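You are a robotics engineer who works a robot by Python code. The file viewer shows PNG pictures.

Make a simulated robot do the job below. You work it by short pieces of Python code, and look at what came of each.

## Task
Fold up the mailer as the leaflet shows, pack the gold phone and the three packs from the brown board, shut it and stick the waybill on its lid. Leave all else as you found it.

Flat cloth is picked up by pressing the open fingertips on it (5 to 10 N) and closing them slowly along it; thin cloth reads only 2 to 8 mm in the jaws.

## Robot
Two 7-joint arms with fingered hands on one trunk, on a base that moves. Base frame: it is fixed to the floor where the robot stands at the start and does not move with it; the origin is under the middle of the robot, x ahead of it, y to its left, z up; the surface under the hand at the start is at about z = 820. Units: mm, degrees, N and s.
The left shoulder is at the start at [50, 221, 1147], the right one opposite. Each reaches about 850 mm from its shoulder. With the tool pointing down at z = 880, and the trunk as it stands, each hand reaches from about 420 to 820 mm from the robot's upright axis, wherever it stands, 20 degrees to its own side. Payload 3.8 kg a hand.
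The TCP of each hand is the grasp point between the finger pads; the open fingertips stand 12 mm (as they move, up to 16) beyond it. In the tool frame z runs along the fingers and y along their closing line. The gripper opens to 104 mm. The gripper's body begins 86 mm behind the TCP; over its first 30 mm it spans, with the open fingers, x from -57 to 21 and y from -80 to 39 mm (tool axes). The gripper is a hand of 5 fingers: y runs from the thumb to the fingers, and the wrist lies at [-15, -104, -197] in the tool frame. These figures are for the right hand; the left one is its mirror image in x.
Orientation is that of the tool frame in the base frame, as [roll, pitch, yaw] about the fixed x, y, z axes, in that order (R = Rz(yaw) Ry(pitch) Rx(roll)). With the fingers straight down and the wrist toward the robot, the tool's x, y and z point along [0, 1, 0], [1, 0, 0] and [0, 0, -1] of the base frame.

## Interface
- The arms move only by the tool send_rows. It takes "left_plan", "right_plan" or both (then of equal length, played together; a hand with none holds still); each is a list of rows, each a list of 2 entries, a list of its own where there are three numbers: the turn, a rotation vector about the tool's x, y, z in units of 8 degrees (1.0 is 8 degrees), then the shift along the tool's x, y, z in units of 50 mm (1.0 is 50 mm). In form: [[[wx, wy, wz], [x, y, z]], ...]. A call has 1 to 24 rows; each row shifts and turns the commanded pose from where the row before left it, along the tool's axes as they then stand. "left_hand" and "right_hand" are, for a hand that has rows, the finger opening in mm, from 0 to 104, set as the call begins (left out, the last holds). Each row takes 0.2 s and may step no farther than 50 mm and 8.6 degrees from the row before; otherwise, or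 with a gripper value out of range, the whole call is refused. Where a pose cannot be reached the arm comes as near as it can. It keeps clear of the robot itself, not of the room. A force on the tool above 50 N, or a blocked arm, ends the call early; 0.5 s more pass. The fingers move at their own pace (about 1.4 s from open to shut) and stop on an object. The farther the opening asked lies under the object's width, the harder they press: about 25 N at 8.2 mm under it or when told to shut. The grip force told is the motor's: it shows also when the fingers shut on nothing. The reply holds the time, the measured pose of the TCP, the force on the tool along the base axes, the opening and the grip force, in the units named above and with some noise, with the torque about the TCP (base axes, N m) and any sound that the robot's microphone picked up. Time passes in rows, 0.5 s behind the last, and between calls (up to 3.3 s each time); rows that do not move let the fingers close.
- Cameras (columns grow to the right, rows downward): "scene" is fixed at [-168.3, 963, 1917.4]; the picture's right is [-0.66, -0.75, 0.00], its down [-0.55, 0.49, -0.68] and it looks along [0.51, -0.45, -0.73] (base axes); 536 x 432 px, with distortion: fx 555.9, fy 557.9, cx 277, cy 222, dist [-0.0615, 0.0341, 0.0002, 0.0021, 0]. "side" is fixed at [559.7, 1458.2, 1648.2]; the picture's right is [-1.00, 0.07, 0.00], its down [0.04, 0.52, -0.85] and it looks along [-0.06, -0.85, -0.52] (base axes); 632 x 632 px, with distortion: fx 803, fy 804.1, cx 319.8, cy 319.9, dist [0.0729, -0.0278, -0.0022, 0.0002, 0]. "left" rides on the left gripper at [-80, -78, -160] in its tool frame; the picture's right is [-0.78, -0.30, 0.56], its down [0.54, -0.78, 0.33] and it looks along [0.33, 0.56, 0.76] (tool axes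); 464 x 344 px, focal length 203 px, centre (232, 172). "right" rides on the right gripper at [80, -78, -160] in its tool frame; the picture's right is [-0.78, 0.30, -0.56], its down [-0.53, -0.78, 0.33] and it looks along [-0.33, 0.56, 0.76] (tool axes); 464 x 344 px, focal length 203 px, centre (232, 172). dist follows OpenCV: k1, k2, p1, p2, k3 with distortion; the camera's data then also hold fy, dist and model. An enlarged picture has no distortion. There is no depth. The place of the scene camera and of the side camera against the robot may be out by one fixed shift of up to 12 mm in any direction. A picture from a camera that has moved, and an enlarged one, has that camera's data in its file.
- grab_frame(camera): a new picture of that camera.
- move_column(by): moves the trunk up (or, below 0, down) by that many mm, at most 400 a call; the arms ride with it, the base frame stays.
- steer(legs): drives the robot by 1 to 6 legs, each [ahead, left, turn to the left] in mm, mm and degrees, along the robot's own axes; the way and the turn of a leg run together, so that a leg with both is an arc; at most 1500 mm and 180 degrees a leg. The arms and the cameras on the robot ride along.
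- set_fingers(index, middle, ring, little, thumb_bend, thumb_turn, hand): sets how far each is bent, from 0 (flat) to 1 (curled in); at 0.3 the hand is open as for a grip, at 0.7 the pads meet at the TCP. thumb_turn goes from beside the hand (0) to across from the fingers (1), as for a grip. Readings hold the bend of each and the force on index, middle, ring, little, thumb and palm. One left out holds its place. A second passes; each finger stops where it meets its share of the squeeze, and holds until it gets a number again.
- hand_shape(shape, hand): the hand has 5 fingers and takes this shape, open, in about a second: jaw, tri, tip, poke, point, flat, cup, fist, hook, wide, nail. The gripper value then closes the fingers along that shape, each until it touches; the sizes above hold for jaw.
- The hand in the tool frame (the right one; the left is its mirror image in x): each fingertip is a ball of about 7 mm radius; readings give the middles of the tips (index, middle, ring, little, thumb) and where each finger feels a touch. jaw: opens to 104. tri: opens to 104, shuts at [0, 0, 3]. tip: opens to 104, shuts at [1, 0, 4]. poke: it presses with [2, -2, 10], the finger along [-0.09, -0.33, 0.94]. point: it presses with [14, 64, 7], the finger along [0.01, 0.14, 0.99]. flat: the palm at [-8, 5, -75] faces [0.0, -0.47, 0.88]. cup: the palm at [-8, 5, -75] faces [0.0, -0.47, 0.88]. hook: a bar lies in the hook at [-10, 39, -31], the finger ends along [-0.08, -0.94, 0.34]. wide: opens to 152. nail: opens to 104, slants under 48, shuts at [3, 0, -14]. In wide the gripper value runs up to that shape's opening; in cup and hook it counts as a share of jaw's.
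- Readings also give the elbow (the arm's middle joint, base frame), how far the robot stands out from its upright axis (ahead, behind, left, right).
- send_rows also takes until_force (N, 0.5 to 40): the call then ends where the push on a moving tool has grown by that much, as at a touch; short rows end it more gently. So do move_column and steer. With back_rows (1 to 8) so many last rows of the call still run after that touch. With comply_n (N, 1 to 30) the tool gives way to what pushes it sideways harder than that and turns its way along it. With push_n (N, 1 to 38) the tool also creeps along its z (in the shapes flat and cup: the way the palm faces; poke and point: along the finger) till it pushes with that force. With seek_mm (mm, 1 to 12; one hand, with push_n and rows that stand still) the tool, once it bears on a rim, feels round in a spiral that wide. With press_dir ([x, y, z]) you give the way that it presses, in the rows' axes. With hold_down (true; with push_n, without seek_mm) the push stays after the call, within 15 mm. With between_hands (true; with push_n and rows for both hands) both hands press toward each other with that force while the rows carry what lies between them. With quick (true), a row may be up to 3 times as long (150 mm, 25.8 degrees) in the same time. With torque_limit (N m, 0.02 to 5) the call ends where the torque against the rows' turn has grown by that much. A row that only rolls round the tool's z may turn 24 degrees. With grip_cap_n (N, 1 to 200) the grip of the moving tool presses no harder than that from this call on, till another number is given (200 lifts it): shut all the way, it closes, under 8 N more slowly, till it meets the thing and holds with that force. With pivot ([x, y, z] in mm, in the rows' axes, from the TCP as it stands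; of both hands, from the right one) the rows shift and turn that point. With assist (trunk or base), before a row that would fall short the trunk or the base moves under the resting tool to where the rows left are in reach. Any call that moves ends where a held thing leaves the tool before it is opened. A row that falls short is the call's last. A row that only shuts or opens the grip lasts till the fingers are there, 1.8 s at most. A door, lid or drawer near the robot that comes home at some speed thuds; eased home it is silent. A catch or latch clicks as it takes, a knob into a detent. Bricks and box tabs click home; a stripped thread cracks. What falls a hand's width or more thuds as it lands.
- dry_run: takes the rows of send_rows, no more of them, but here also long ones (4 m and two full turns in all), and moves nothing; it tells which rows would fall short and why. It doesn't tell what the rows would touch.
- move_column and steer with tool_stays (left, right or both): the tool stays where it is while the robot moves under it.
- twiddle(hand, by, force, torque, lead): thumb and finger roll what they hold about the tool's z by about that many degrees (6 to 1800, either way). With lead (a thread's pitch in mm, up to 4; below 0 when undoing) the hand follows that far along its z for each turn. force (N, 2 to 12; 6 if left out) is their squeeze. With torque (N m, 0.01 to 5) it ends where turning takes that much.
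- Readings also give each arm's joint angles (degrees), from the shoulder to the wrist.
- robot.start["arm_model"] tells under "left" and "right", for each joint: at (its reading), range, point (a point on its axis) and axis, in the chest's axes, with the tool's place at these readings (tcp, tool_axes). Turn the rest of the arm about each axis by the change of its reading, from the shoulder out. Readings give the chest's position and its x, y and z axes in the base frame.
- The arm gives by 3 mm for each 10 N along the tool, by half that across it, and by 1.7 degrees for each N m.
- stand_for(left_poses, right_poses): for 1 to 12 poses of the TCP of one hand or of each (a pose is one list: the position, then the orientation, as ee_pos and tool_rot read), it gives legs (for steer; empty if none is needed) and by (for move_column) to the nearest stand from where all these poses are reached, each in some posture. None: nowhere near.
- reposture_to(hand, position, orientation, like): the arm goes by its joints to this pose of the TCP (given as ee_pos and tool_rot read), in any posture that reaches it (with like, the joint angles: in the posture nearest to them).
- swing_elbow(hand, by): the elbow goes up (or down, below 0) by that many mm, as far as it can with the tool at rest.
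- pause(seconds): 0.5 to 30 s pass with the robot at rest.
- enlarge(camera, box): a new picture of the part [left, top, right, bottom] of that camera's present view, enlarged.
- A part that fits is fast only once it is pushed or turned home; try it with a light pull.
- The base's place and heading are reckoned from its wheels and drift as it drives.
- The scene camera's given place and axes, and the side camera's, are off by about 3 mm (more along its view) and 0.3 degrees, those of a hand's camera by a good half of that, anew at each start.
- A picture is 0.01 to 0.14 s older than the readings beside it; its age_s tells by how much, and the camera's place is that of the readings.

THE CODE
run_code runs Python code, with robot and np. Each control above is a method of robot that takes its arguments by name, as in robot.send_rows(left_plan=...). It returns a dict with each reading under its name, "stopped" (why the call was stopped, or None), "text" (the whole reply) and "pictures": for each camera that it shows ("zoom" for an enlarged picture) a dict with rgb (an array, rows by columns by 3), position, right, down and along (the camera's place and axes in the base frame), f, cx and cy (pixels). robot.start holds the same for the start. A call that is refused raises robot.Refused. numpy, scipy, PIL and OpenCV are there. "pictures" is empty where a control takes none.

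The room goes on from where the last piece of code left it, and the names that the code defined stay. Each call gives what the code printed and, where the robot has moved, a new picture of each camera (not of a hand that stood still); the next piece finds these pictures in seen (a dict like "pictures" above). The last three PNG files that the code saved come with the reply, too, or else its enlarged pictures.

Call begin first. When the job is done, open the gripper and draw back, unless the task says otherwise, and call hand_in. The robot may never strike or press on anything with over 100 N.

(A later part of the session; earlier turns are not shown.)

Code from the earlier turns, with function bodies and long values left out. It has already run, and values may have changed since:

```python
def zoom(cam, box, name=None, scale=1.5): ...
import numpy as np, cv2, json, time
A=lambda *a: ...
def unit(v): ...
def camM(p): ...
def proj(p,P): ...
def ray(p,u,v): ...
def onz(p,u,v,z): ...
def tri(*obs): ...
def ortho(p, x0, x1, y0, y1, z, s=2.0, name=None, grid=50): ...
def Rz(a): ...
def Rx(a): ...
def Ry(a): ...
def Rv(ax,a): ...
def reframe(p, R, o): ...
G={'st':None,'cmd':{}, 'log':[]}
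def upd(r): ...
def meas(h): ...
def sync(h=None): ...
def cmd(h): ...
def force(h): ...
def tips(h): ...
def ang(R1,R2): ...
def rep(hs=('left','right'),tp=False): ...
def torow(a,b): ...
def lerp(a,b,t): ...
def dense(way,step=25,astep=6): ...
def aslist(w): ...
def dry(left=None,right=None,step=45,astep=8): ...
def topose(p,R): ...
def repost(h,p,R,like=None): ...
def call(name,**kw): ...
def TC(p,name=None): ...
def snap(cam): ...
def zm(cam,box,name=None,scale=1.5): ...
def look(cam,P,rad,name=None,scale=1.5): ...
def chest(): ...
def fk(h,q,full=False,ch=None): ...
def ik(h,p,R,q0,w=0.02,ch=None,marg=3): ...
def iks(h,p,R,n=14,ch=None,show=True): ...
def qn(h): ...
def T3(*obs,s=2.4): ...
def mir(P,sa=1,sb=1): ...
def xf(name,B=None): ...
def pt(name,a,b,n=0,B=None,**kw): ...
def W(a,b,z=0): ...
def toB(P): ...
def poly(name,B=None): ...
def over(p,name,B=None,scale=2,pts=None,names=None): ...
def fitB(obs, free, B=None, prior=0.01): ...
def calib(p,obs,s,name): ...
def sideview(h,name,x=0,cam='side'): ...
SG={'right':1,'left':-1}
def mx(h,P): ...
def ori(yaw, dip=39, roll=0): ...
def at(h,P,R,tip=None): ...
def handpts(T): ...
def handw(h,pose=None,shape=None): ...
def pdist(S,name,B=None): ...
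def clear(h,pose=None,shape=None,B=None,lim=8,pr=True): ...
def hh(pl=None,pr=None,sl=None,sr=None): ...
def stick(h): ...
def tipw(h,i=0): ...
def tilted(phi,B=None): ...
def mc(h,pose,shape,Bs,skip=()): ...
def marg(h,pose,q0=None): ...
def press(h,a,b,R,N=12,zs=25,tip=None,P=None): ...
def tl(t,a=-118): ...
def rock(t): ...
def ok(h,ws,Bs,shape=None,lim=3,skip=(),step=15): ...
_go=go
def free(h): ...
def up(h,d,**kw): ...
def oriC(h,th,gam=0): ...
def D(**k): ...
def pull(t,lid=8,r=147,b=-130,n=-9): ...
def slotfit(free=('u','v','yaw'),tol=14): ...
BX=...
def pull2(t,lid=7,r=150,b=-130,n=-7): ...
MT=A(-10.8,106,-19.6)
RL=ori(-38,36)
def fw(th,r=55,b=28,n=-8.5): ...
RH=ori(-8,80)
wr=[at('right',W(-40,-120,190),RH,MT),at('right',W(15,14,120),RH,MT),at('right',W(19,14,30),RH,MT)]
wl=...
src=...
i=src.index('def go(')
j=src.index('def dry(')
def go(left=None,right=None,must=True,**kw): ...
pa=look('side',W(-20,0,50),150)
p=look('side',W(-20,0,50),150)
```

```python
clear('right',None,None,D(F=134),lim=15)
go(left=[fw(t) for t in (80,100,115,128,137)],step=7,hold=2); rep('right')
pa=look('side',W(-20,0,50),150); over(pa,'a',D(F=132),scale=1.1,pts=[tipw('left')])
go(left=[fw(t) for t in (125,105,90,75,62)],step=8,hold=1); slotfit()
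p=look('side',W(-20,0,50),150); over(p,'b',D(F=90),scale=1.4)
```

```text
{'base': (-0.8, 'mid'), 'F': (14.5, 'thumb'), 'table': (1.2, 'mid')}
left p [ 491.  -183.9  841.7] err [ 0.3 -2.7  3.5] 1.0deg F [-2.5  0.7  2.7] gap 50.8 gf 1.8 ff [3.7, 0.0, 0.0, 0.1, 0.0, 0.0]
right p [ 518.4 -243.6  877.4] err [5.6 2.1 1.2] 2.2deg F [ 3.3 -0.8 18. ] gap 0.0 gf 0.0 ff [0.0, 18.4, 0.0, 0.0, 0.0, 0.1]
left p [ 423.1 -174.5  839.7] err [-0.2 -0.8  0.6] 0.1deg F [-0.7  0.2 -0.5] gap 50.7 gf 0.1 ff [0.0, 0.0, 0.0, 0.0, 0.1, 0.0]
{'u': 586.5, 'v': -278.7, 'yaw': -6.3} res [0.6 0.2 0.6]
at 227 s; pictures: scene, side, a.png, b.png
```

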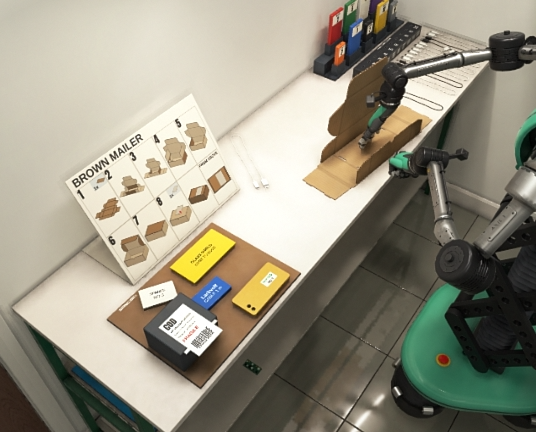

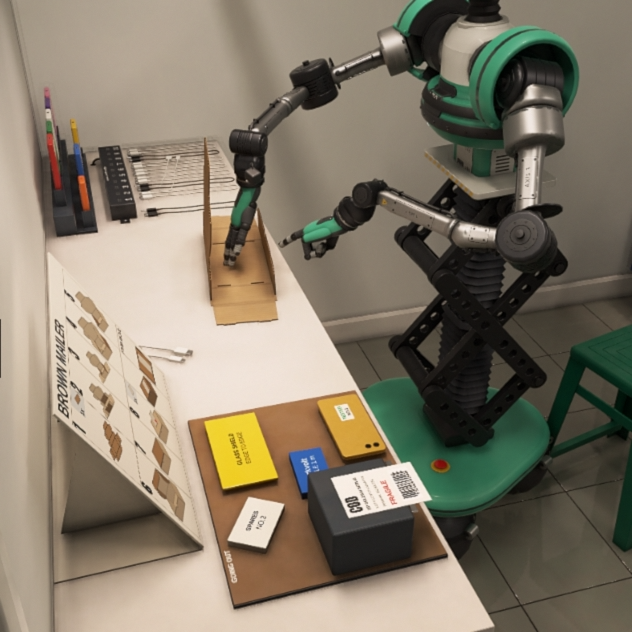

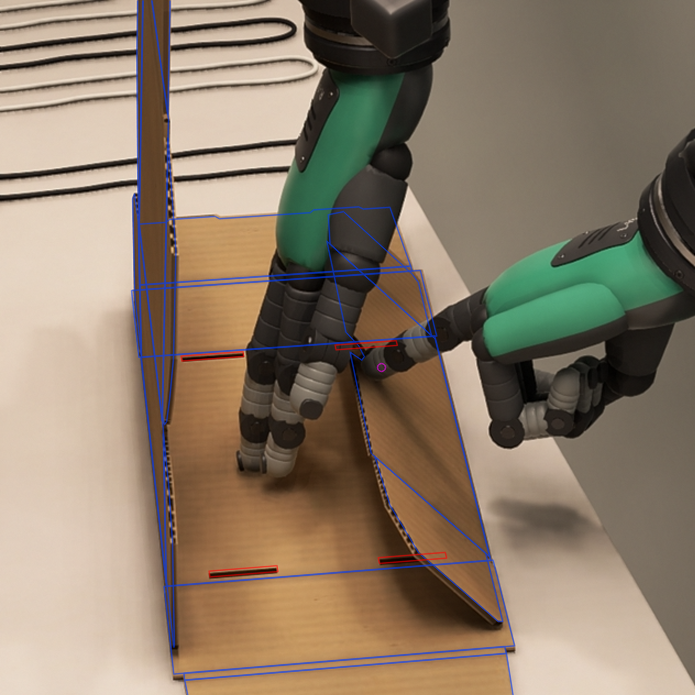

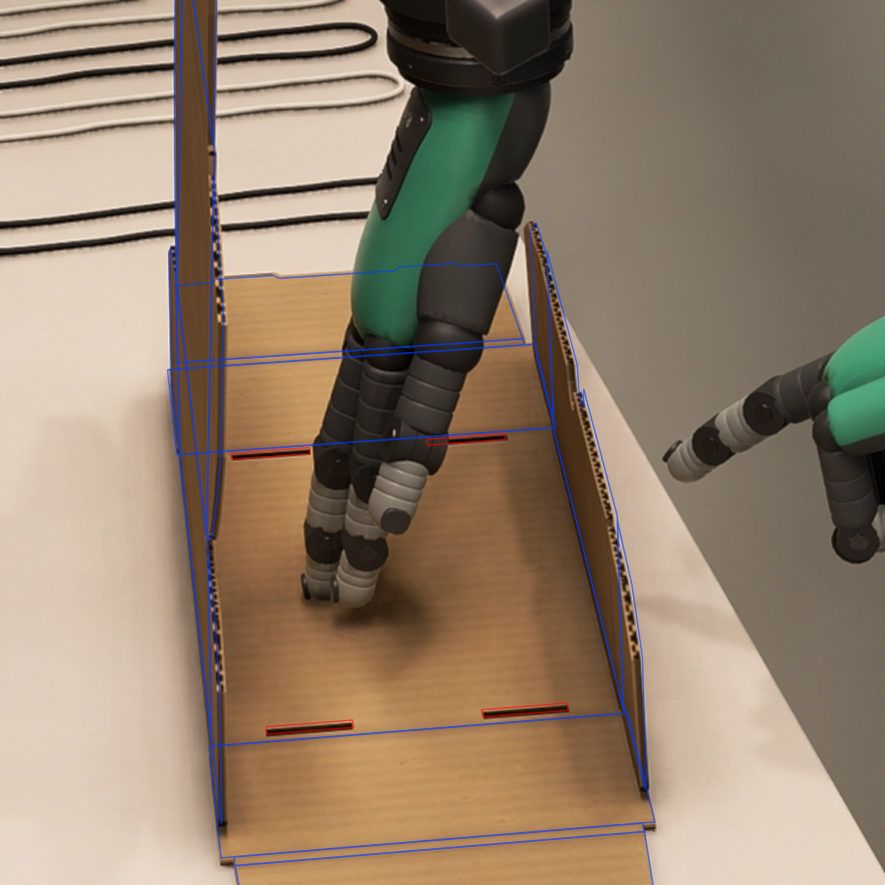

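```python
BX.update(F=92.5,B=93.5)
RL2=ori(-45,62)
w=[at('left',W(-125,60,110),RL),at('left',W(-40,200,110),RL2),at('left',W(0,205,40),RL2)]
t=dry(left=w); print(t)
if ok('left',w,BX,'stick') and 'every row' in t:
    go(left=w,step=25)
    go(left=at('left',W(0,205,-5),RL2),step=4,until_force=4)
    p0,R0=cmd('right'); go(right=(p0,R0),hold=6,push_n=6,press_dir=list(R0.T@A(0,0,-1)))
    slotfit(); rep(); print(toB(tipw('left')),toB(tipw('right',1)))
```

```text
every row is in reach
left fingertips at the last pose, as now bent (base frame): [[612.0, 53.0, 862.0], [555.0, 115.0, 934.0], [563.0, 129.0, 938.0], [570.0, 139.0, 943.0], [559.0, 79.0, 891.0]]
clear left (31.0, 'iL', 'idx', 24, 25)
left p [548.   -0.4 876.2] err [-1.4 -0.9 -1. ] 0.1deg F [-0.1  0.   0.4] gap 50.7 gf 0.1 ff [0.1, 0.0, 0.1, 0.0, 0.0, 0.0]
  >> stopped in row 11 (left hand): the force on the tool changed by as much as was asked; the commanded pose now lies on the row's line, as far along as the tool got
left p [550.7  -0.9 844. ] err [0. 0. 0.] 0.0deg F [0.4 0.4 0.8] gap 50.9 gf 0.7 ff [1.5, 0.1, 0.0, 0.0, 0.1, 0.0]
right p [ 516.2 -245.   881.5] err [0. 0. 0.] 0.0deg F [ 1.6 -0.2  8.4] gap 0.0 gf 0.1 ff [0.0, 8.7, 0.0, 0.0, 0.0, 0.0]
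{'u': 584.4, 'v': -278.3, 'yaw': -6.8} res [0.1 0.2]
left p [552.8  -1.3 843.3] err [ 2.1 -0.3 -0.7] 0.2deg F [ 1.6 -0.6  2.1] gap 49.0 gf 1.4 ff [2.9, 0.0, 0.0, 0.0, 0.0, 0.1]
right p [ 516.2 -245.   881.5] err [0. 0. 0.] 0.0deg F [ 1.6 -0.2  8.4] gap 0.0 gf 0.1 ff [0.0, 8.7, 0.0, 0.0, 0.0, 0.0]
[  3.9 202.7   7.2] [16.5 12.6  8.5]
at 236 s; pictures: scene, right, left, side, 263_zoom.png
```

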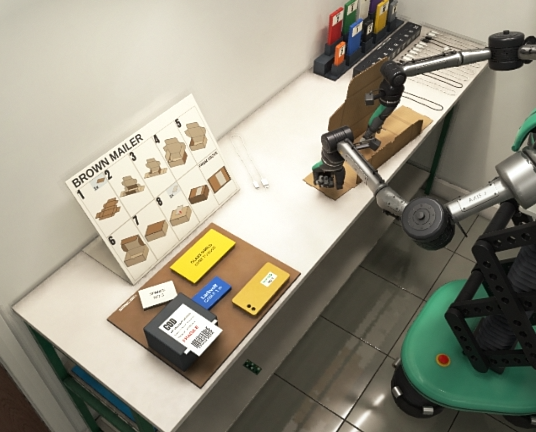

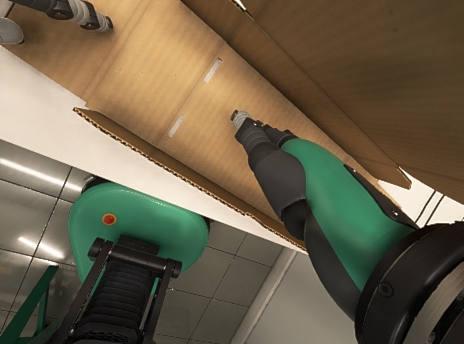

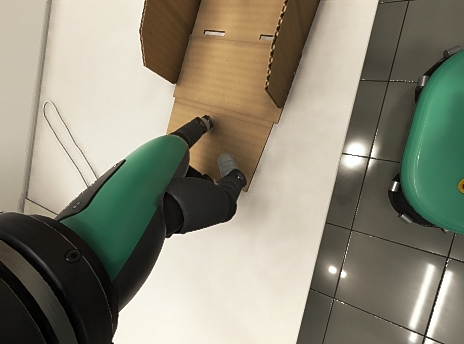

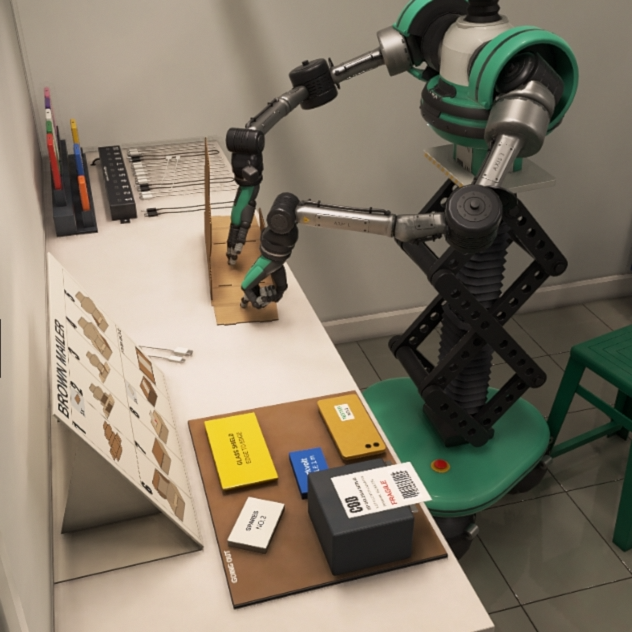

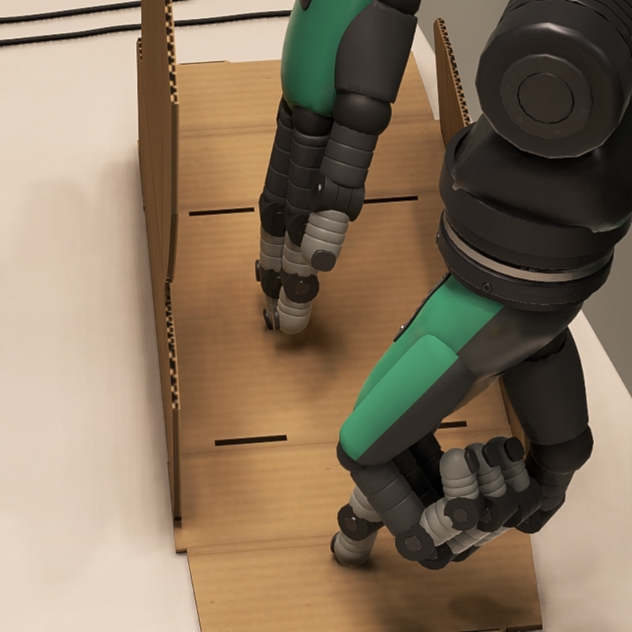

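```python
def drag(Bn,idx={'left':0,'right':0},dz={'left':0,'right':0},step=5):
    args={}
    for h in idx:
        q=toB(tipw(h,idx[h])); d=pt('base',q[0],q[1],0,dict(BX,**Bn))-pt('base',q[0],q[1],0); p0,R0=cmd(h)
        e=A(0,0,dz.get(h,0)); args[h]=[(p0+e,R0),(p0+d+e,R0)]
    t=dry(**args)
    if 'every row' not in t: print(t); return
    go(**args,step=step,hold=1); BX.update(Bn)
drag(dict(u=524,v=-262,yaw=0),{'left':0,'right':1},{'left':-2.5})
slotfit(tol=20)
p=look('side',W(0,0,50),220); over(p,'a',scale=1.4)
```

```text
left p [465.1  19.4 838.8] err [-1.3  2.1 -2.7] 0.1deg F [-0.5  0.5  0.1] gap 57.0 gf 0.7 ff [0.6, 0.1, 0.0, 0.0, 0.0, 0.1]
right p [ 452.8 -227.2  883.9] err [-1.6 -0.5  2.4] 1.0deg F [-0.7 -0.3  6. ] gap 0.0 gf 0.1 ff [0.0, 6.4, 0.0, 0.1, 0.0, 0.0]
slots found 0
at 240 s; pictures: scene, right, left, side, a.png
```

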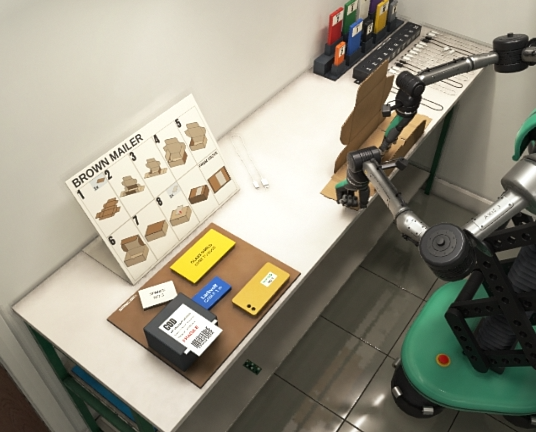

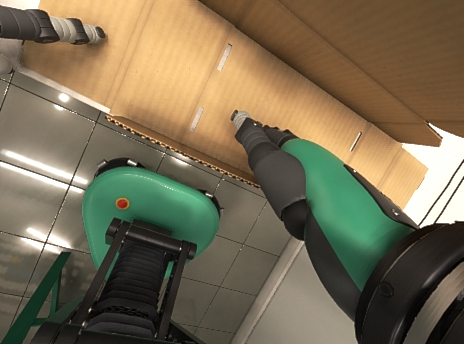

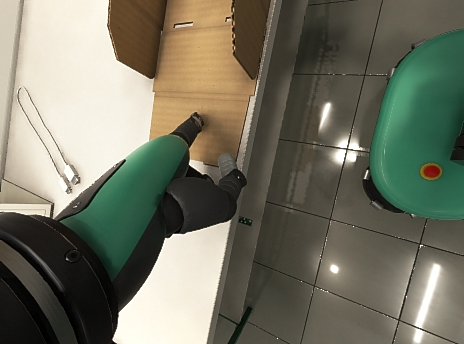

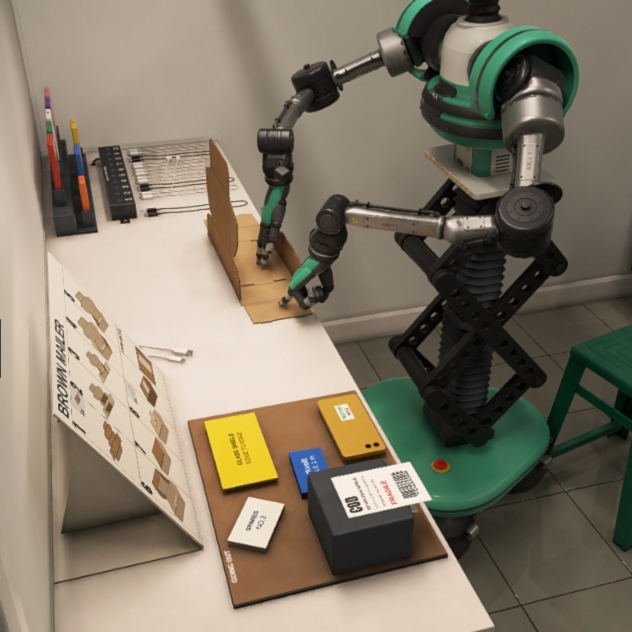

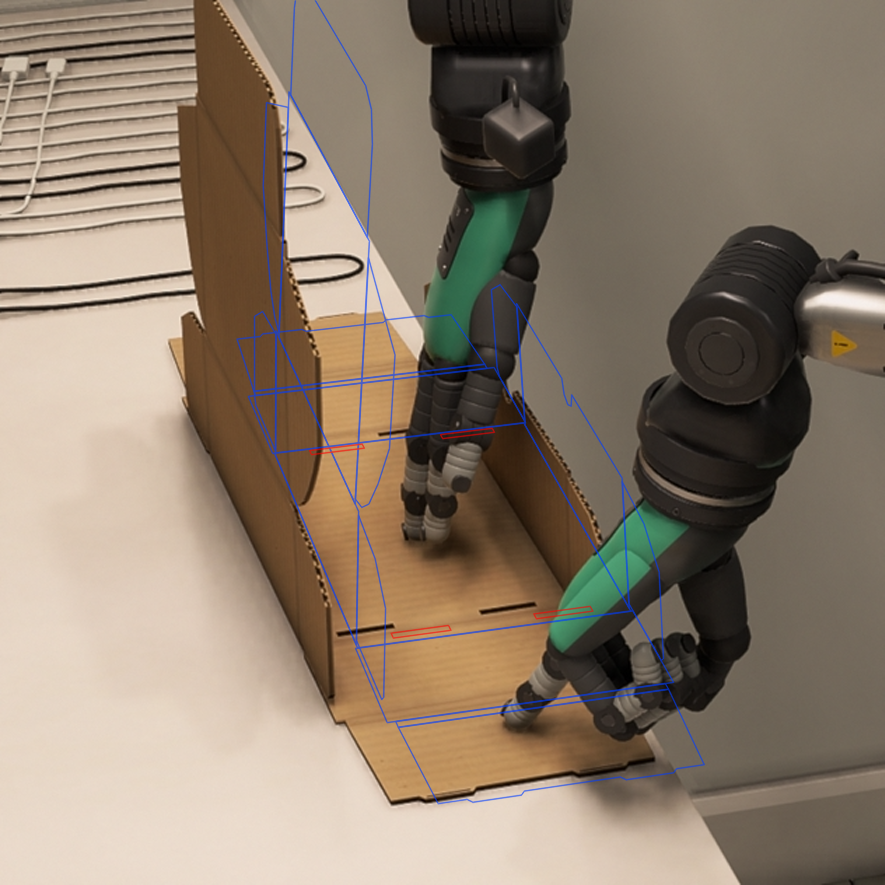

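```python
s=1.4
BX=fitB([(p,'base',35,102,365,630,s),(p,'base',-35,102,508,608,s),(p,'iL',61,255,391,801,s),(p,'iL',-61,255,654,757,s),(p,'iR',61,-255,169,340,s),(p,'iR',-61,-255,382,312,s)],['u','v','yaw'])
print(toB(tipw('left')),toB(tips('right')))
clear('right',lim=25)
```

```text
{'u': 552.1, 'v': -272.5, 'yaw': 1.9} res [0.5 0.5 0.7 0.4 0.2 0.5]
[ -8.7 213.8   7.5] [[-13.1  44.6  19.4]
 [-10.8  21.8   9.6]
 [-14.3   0.   18.8]
 [-28.2 -19.1  42.7]
 [-18.1  76.6  62.9]]
{'base': (0.6, 'mid'), 'table': (2.6, 'mid')}
at 240 s; pictures: none, as the robot has not moved
```

```python
up('left',70,step=12); up('right',22,step=8)
p0,R0=meas('right'); go(right=(p0+A(35,-10,0),R0),step=10)
call('set_fingers',hand='right',index=0.14,middle=0.17,ring=0.14,little=0.05); call('pause',seconds=0.5); print(toB(tips('right'))); clear('right',lim=30)
```

```text
left p [467.1  18.1 910.2] err [ 0.7  0.9 -1.3] 0.3deg F [-0.8  0.3 -0.2] gap 50.7 gf 0.1 ff [0.0, 0.0, 0.0, 0.1, 0.1, 0.1]
right p [ 452.1 -229.   902.3] err [-2.3 -2.3 -1.2] 1.9deg F [-0.1 -0.7  0. ] gap 0.0 gf 0.1 ff [0.0, 0.0, 0.1, 0.1, 0.0, 0.1]
right p [ 487.6 -239.2  900.9] err [ 0.5 -0.2 -1.4] 0.2deg F [ 0.2 -0.   0.4] gap 0.0 gf 0.2 ff [0.0, 0.1, 0.0, 0.1, 0.0, 0.0]
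[[  4.7  32.6  35.4]
 [ -3.9  13.5  27.6]
 [ -2.1  -6.3  35.6]
 [  2.5 -30.8  58. ]
 [ 16.1  63.3  78.7]]
{'base': (18.6, 'mid'), 'tuck': (22.5, 'wrist'), 'table': (20.6, 'mid')}
at 246 s; pictures: scene, right, left, side
```

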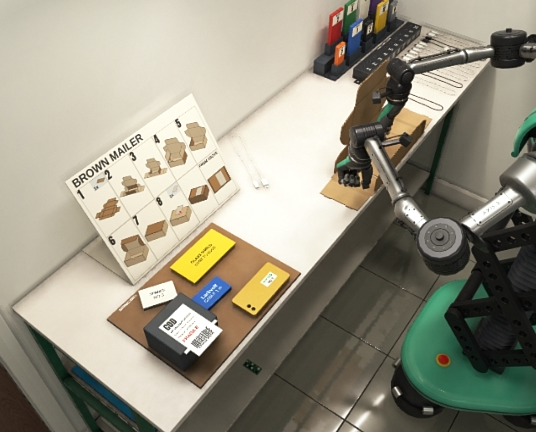

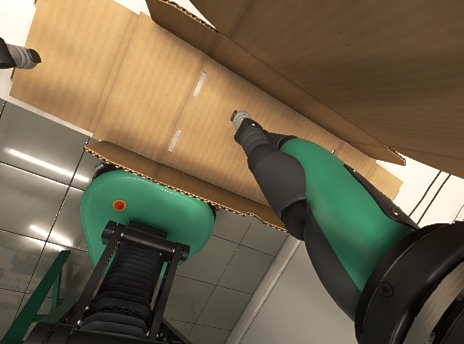

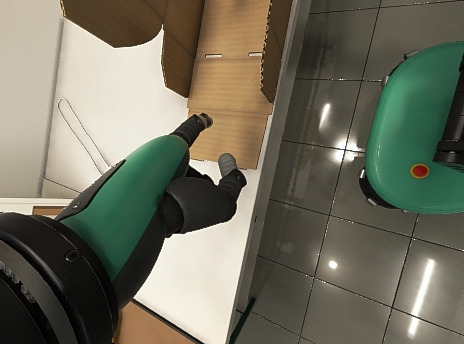

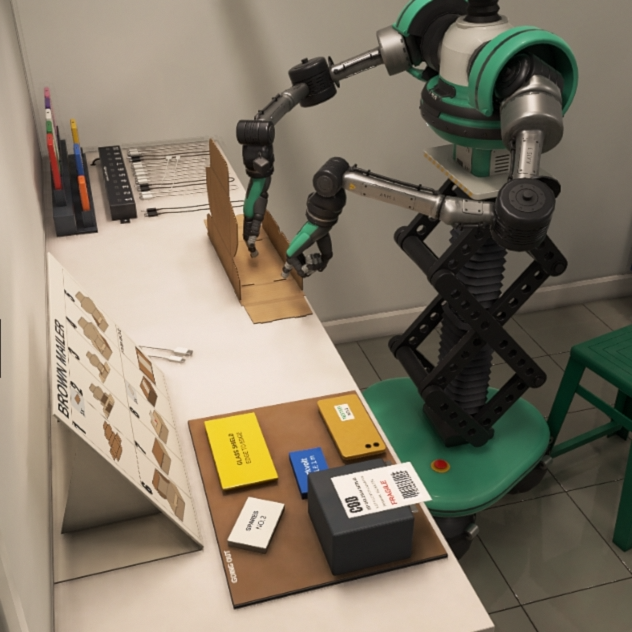

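```python
p0,R0=meas('right'); m=tipw('right',1)
w=[(p0+W(-45,0,16)-m,R0),(p0+W(-57.5-29,0,16)-m,R0)]
t=dry(right=w); print(t); clear('right',w[1],None,D(u=BX['u']-29),lim=10)
if 'every row' in t:
    go(right=w[0],step=10); go(right=w[1],step=4,hold=1)
    BX['u']-=29; p0,R0=cmd('right'); go(right=(p0+A(25,0,10),R0),step=8); slotfit()
    p=look('side',W(0,0,50),220); over(p,'a',scale=1.4)
```

```text
every row is in reach
right fingertips at the last pose, as now bent (base frame): [[517.0, -148.0, 843.0], [514.0, -168.0, 836.0], [520.0, -187.0, 843.0], [531.0, -210.0, 865.0], [521.0, -116.0, 887.0]]
{'base': (7.0, 'mid'), 'F': (0.6, 'mid')}
right p [ 447.2 -254.1  890.2] err [0.4 0.1 1. ] 0.0deg F [ 0.5 -0.1  0.1] gap 39.5 gf 0.1 ff [0.1, 0.1, 0.0, 0.0, 0.0, 0.0]
right p [ 405.2 -256.2  890.6] err [-0.1 -0.6  1.4] 0.0deg F [0.3 0.1 0.2] gap 39.5 gf 0.2 ff [0.0, 0.3, 0.1, 0.0, 0.0, 0.1]
right p [ 431.2 -253.8  898.6] err [ 0.9  1.8 -0.6] 0.0deg F [ 0.3  0.3 -0.1] gap 39.5 gf 0.0 ff [0.0, 0.0, 0.1, 0.1, 0.0, 0.0]
{'u': 520.8, 'v': -273.7, 'yaw': 0.9} res [0.6 0.6]
at 251 s; pictures: scene, right, side, a.png
```

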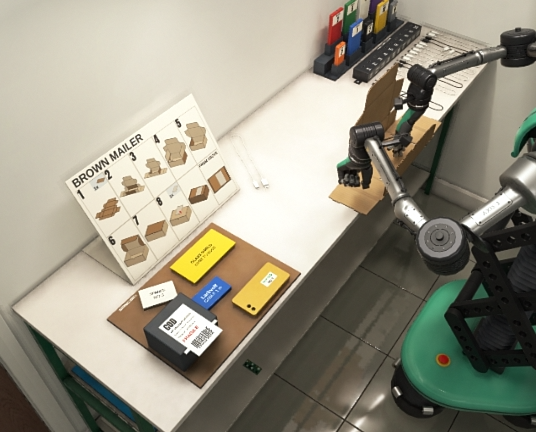

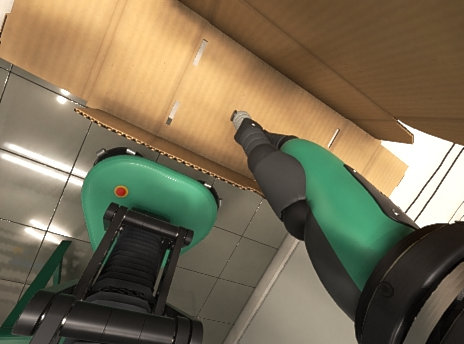

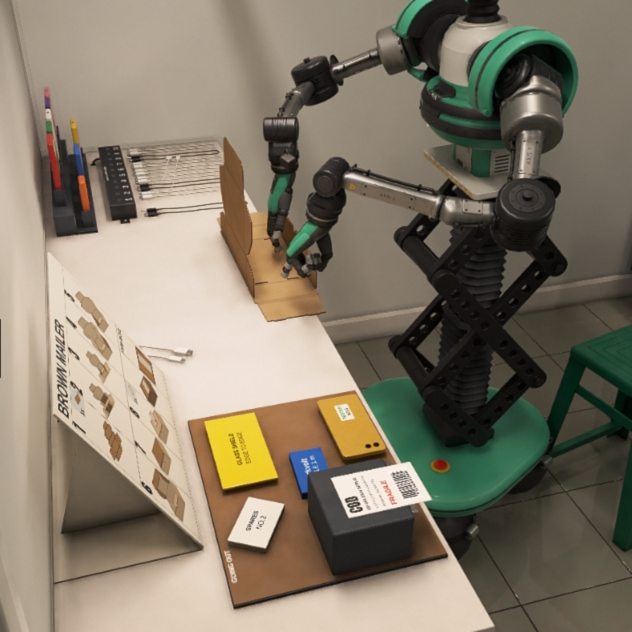

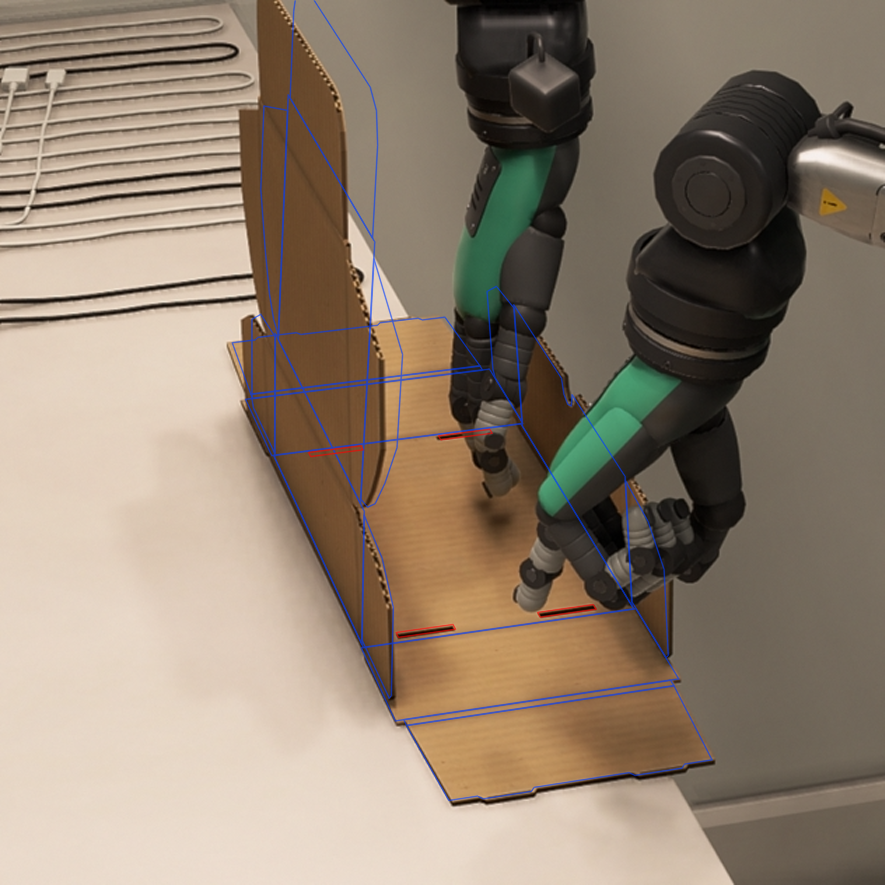

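```python
BX.update(B=92,lid=0.3,F=92)
call('hand_shape',hand='right',shape='flat')
RH=ori(0,80)
go(right=at('right',W(0,-30,40),RH,MT),step=10)
press('right',0,-30,RH,14,zs=22,tip=MT); call('pause',seconds=1); slotfit()
def earp(h,fb,th,r=48,z=28,n=-8.5,yaw=None,dip=42):
    s=-SG[h]; nm='e'+fb+('L' if h=='left' else 'R'); sa=1 if fb=='B' else -1
    if yaw is None: yaw=np.interp(th,[0,70,140],[86,70,58] if fb=='B' else [62,75,85])
    return at(h,pt(nm,sa*(67+z),s*(105+r),n,D(**{nm:th})),ori(BX['yaw']-s*yaw,dip))
for fb,extra in (('F',{}),('B',{'eFL':95})):
    for th in (0,35,70,105,142):
        P=earp('left',fb,th); print(fb,th,clear('left',P,'stick',D(**{'e'+fb+'L':th},**extra),lim=10,pr=False),marg('left',P)[:2],hh(P,None,'stick'))
```

```text
right p [ 425.9 -292.3  915.3] err [-2.5  0.6  0.1] 0.1deg F [ 0.2 -0.   1.3] gap 95.9 gf 0.0 ff [0.0, 0.0, 0.0, 0.0, 0.0, 0.0]
  >> stopped in row 5 (right hand): the force on the tool changed by as much as was asked; the commanded pose now lies on the row's line, as far along as the tool got
right p [ 431.  -292.2  879.7] err [0. 0. 0.] 0.0deg F [-3.3 -0.7 11.6] gap 95.9 gf 0.2 ff [0.0, 11.6, 0.0, 0.0, 0.0, 0.1]
tip in box [-0.  -7.3 17.3]
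{'u': 521.5, 'v': -273.6, 'yaw': 1.1} res [0.5 0.5]
F 0 {'eFL': (0.3, 'idx')} (np.float64(0.0), 26) (132.0, 'idx', 'thumb')
F 35 {'eFL': (0.3, 'idx')} (np.float64(0.0), 36) (120.0, 'idx', 'thumb')
F 70 {'eFL': (0.3, 'idx')} (np.float64(0.0), 45) (98.4, 'idx', 'thumb')
F 105 {'eFL': (0.3, 'idx')} (np.float64(0.0), 45) (71.1, 'idx', 'thumb')
F 142 {'eFL': (0.3, 'idx')} (np.float64(0.0), 43) (46.4, 'idx', 'thumb')
B 0 {'eBL': (0.1, 'idx')} (np.float64(0.0), 35) (149.5, 'idx', 'thumb')
B 35 {'eBL': (0.3, 'idx')} (np.float64(0.0), 41) (131.8, 'idx', 'thumb')
B 70 {'eBL': (0.3, 'idx')} (np.float64(0.0), 48) (105.9, 'idx', 'thumb')
B 105 {'eBL': (0.3, 'idx')} (np.float64(0.0), 46) (78.3, 'idx', 'thumb')
B 142 {'eBL': (0.3, 'idx')} (np.float64(0.0), 44) (60.9, 'idx', 'thumb')
at 258 s; pictures: scene, right, side, 294_zoom.png
```

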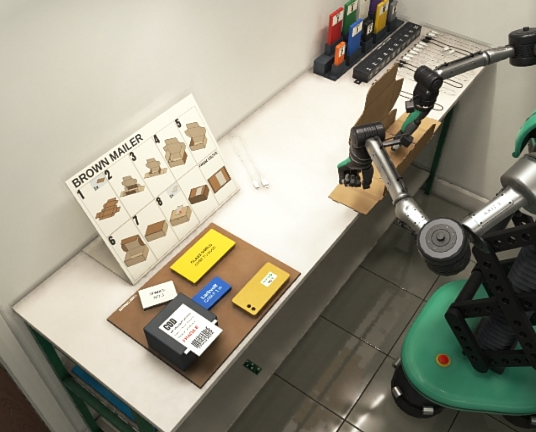

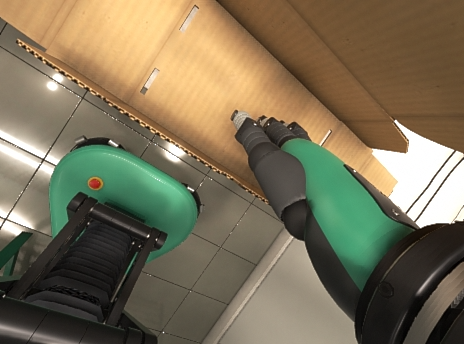

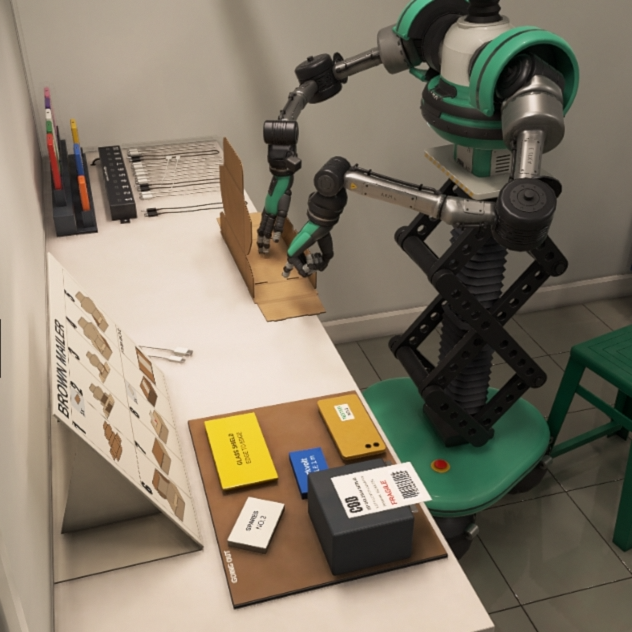

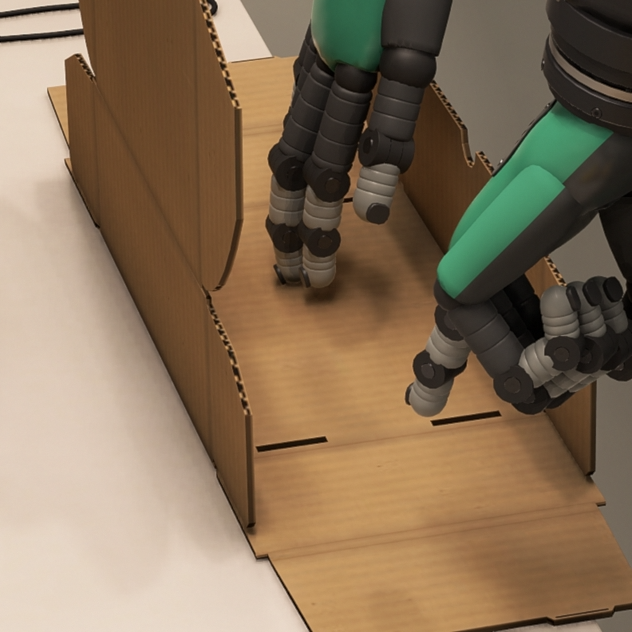

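```python
def safe(h,w,B=None,shape=None,lim=3,skip=(),**kw):
    if free(h): sync(h)
    w=aslist(w); t=dry(**{h:w})
    if 'every row' not in t: raise RuntimeError(t)
    if not ok(h,w,B or BX,shape,lim,skip): raise RuntimeError('collision')
    return go(**{h:w},**kw)
P0=earp('left','F',0,n=-22)
safe('left',[at('left',W(-70,215,90),P0[1]),at('left',W(-89,200,40),P0[1]),P0],step=20)
go(left=[earp('left','F',t) for t in (0,20,40,60,80,100,118,136)],step=6,hold=2); rep('right')
pa=look('right',W(-30,90,30),90); over(pa,'a',D(eFL=136),scale=2,names=['eFL','F','base'])
go(left=[earp('left','F',t) for t in (120,100,80,65)],step=9,hold=1); slotfit()
p=look('right',W(-30,90,30),90); over(p,'b',D(eFL=95),scale=2,names=['eFL','F','base'])
```

```text
clear left (13.4, 'eFL', 'idx', 11, 12)
left p [392.7 -32.  834.1] err [-1.2  1.6  1. ] 0.3deg F [-0.4  1.1  0.5] gap 50.7 gf 0.0 ff [0.0, 0.1, 0.1, 0.1, 0.1, 0.1]
left p [ 493.7 -102.1  829.6] err [ 0.3 -0.4 -1.4] 0.3deg F [0.2 0.7 0.6] gap 54.9 gf 0.2 ff [0.7, 0.1, 0.0, 0.0, 0.1, 0.1]
right p [ 435.  -294.1  880.2] err [ 4.  -1.9  0.5] 1.5deg F [ 3.2 -0.7 14.7] gap 95.9 gf 0.1 ff [0.0, 14.9, 0.0, 0.0, 0.1, 0.0]
left p [476.1 -49.8 831.1] err [ 0.6 -3.1  0.1] 0.6deg F [-0.1  0.9  0.9] gap 50.1 gf 0.0 ff [0.0, 0.0, 0.0, 0.0, 0.1, 0.0]
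slots found 1
at 272 s; pictures: scene, left, side, a.png, b.png
```

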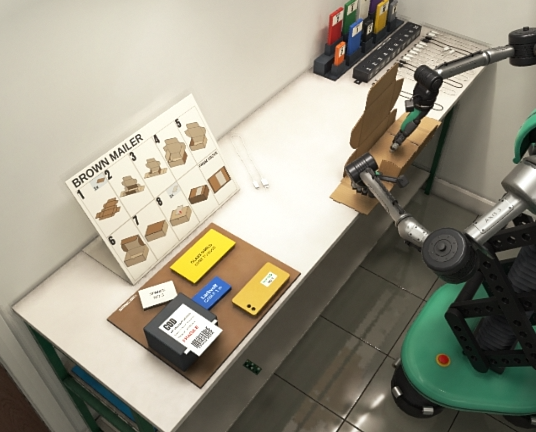

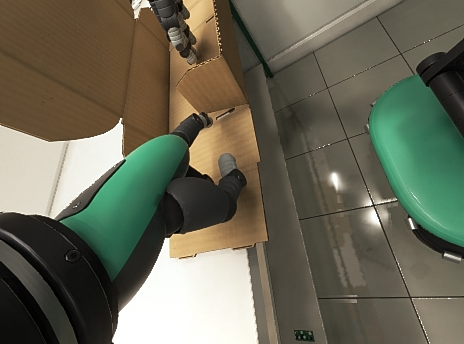

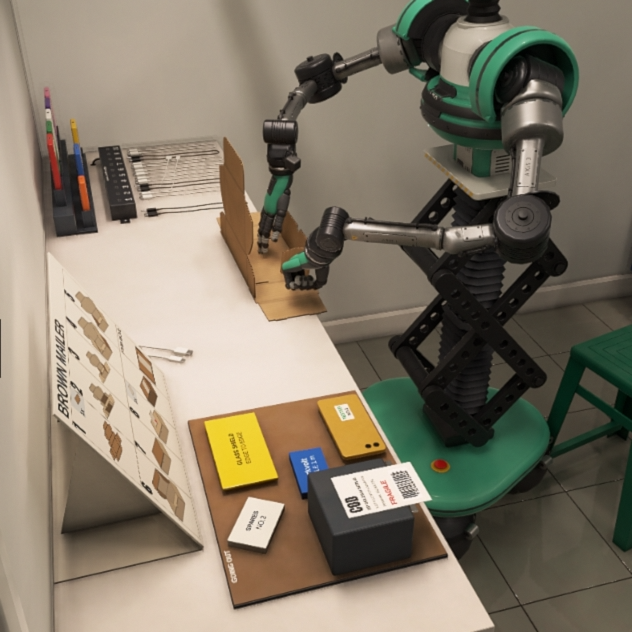

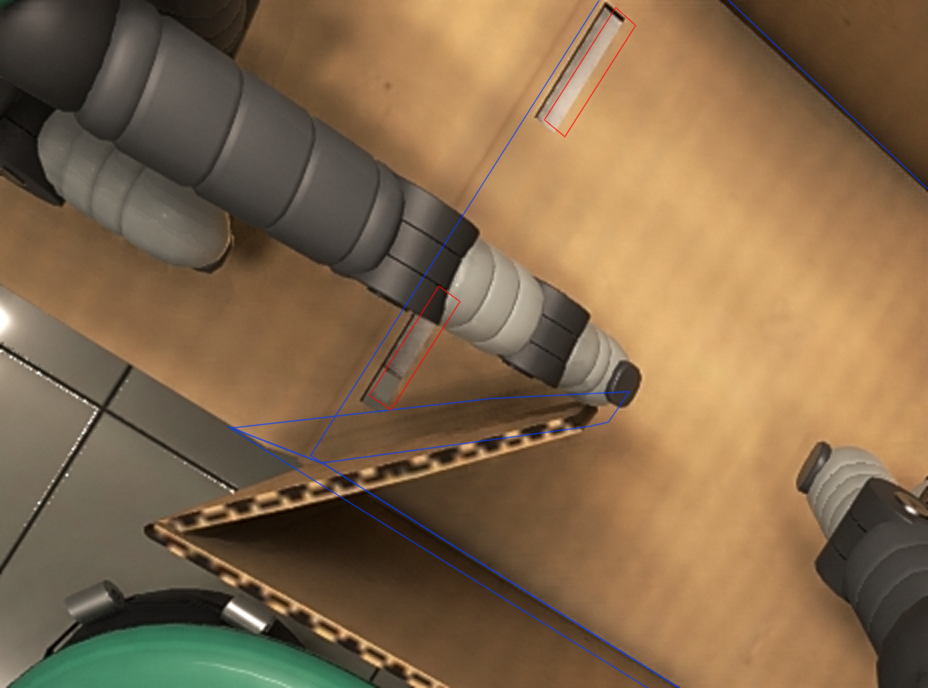

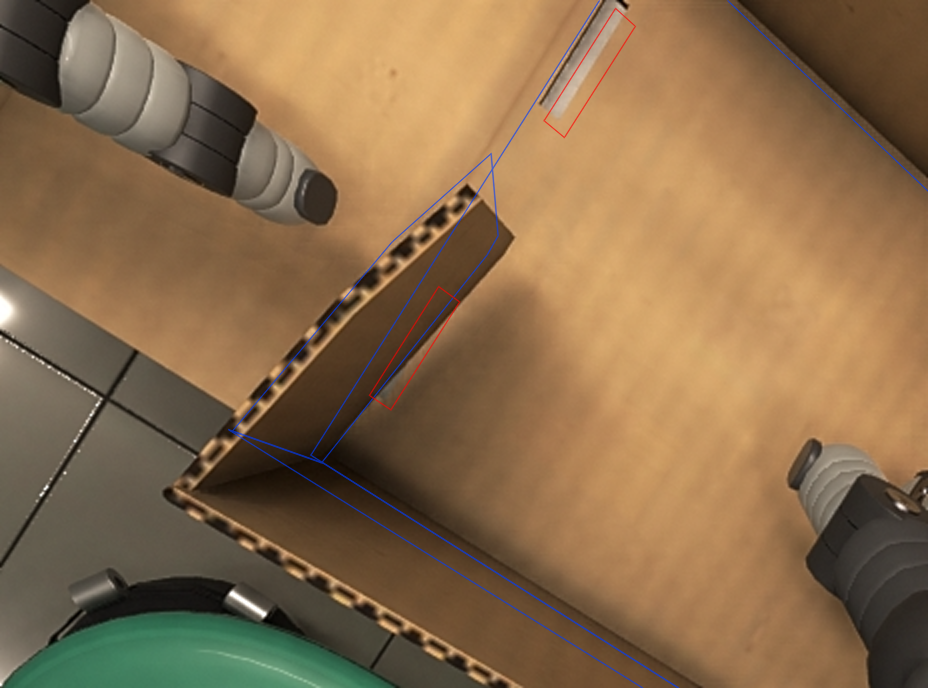

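```python
BX['eFL']=97
safe('left',[at('left',W(-20,200,60),ori(-70,42)),at('left',W(90,230,60),ori(-85,42))],step=20); slotfit()
p=look('side',W(-20,30,40),130); over(p,'a',scale=1.6)
pl=look('left',W(-20,60,30),110); over(pl,'b',scale=2.2)
```

```text
clear left (26.6, 'oL', 'idx', 0, 16)
left p [609.2  57.1 862.2] err [-0.7  3.  -1.4] 0.4deg F [0.2 0.5 0.5] gap 50.1 gf 0.1 ff [0.0, 0.1, 0.0, 0.0, 0.0, 0.0]
slots found 0
at 275 s; pictures: scene, left, side, a.png, b.png
```

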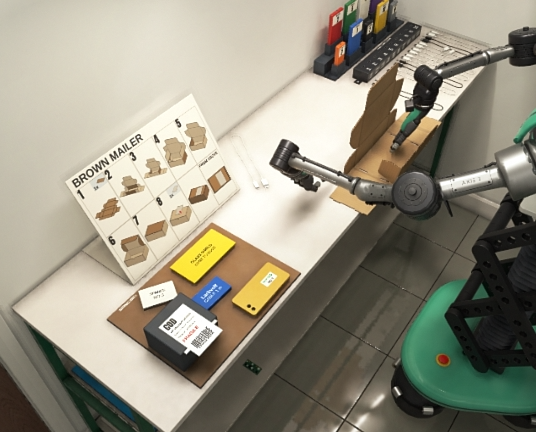

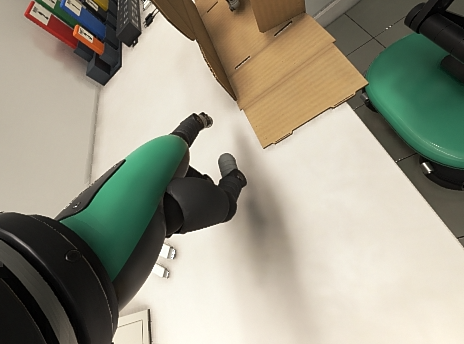

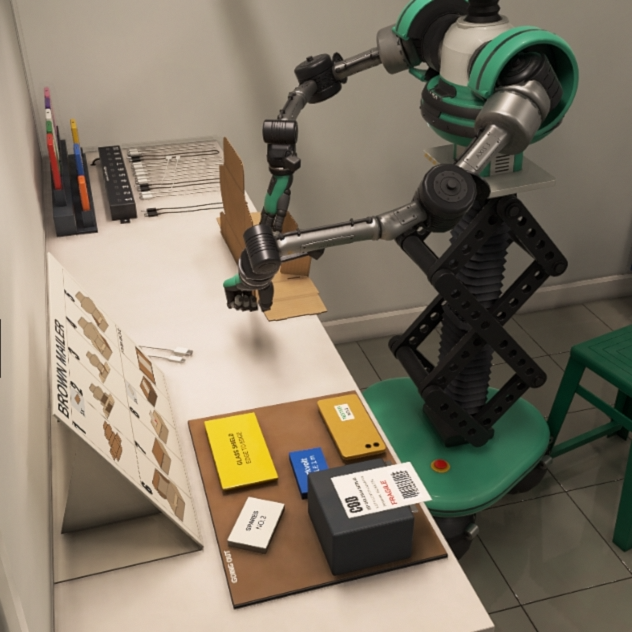

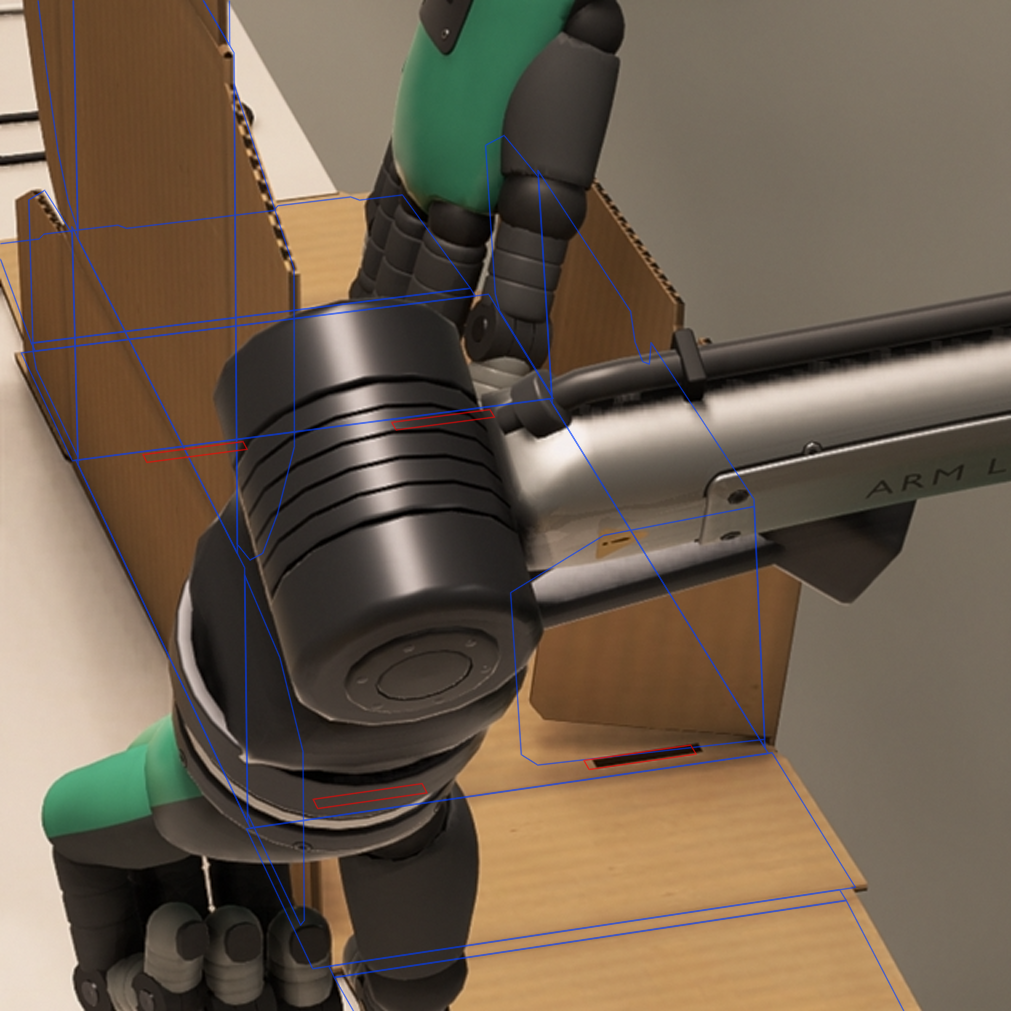

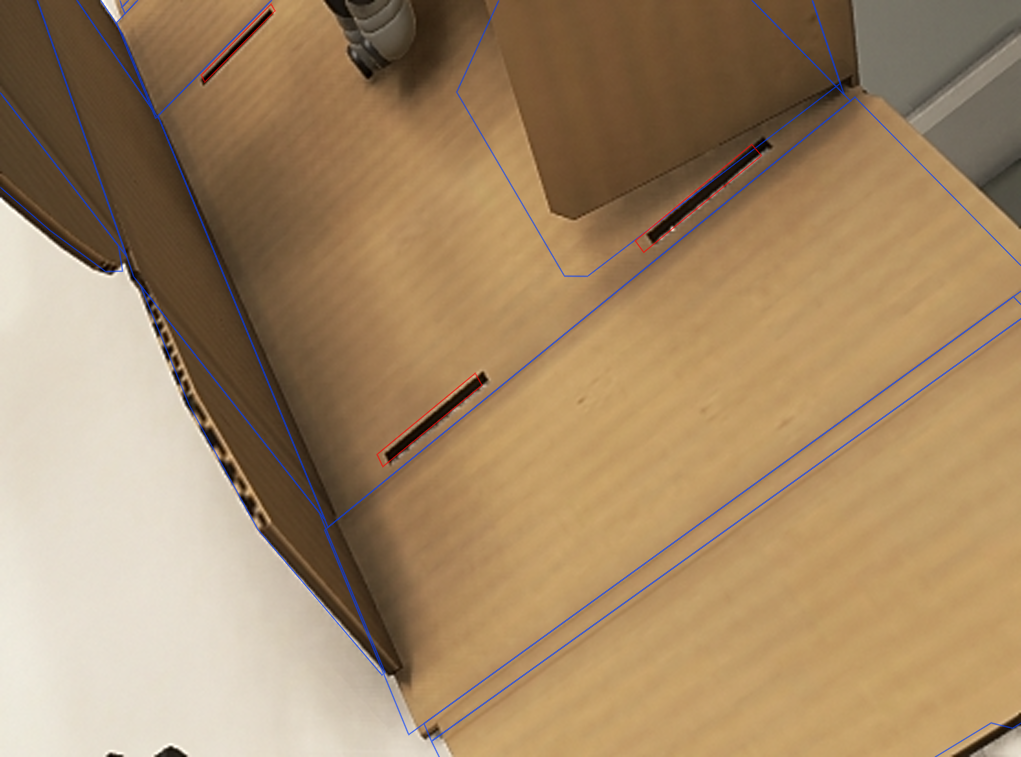

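```python
s=2.2
BX=fitB([(pl,'base',35,102,436,418,s),(pl,'base',-35,102,709,191,s),(pl,'base',35,-102,238,45,s),(pl,'eFL',-69.5,163,575,218,s),(pl,'oL',68,180,425,738,s)],['u','v','yaw','F'],D(F=82,eFL=98),prior=0.05)
P0=earp('left','B',0,z=22,n=-22)
safe('left',[at('left',W(92,200,35),P0[1]),P0],step=12)
go(left=[earp('left','B',t,z=22) for t in (0,20,40,60,80,100,118,136)],step=6,hold=2); rep('right')
go(left=[earp('left','B',t,z=22) for t in (120,100,80,65)],step=9,hold=1)
BX['eBL']=97
safe('left',[at('left',W(10,190,50),ori(-60,42)),at('left',W(-110,200,50),ori(-55,42))],step=20); slotfit()
p=look('right',W(0,90,30),110); over(p,'b',scale=2.2,names=['eFL','F','base','B','eBL'])
p=look('side',W(0,30,70),150); over(p,'a',scale=1.5)
```

```text
{'u': 520.5, 'v': -272.8, 'yaw': 1.7, 'F': 79.8} res [0.7 1.  0.8 0.6 1.7]
clear left (13.4, 'eBL', 'idx', 6, 7)
left p [604.6 -22.2 824.8] err [-1.1 -1.  -2.3] 0.3deg F [ 0.3 -0.3 -0.6] gap 50.1 gf 0.1 ff [0.0, 0.0, 0.1, 0.0, 0.1, 0.1]
left p [ 503.7 -107.8  828.2] err [1.4 1.8 3.2] 0.4deg F [-1.4  0.6  0.8] gap 54.5 gf 0.3 ff [0.8, 0.1, 0.0, 0.0, 0.0, 0.0]
right p [ 431.1 -293.2  878. ] err [ 0.1 -0.9 -1.7] 0.5deg F [-0.7 -1.  12.7] gap 95.9 gf 0.0 ff [0.0, 13.4, 0.0, 0.1, 0.0, 0.0]
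left p [522.5 -46.  827.6] err [ 2.7 -0.1  2.6] 0.4deg F [-0.2 -0.1 -0.8] gap 50.9 gf 0.1 ff [0.1, 0.1, 0.1, 0.0, 0.1, 0.1]
clear left (23.0, 'oL', 'idx', 0, 14)
left p [358.4  12.4 855.3] err [-0.6  4.1  1.7] 0.4deg F [0.7 1.2 0.9] gap 50.9 gf 0.0 ff [0.0, 0.0, 0.0, 0.1, 0.1, 0.1]
slots found 0
at 290 s; pictures: scene, left, side, b.png, a.png
```

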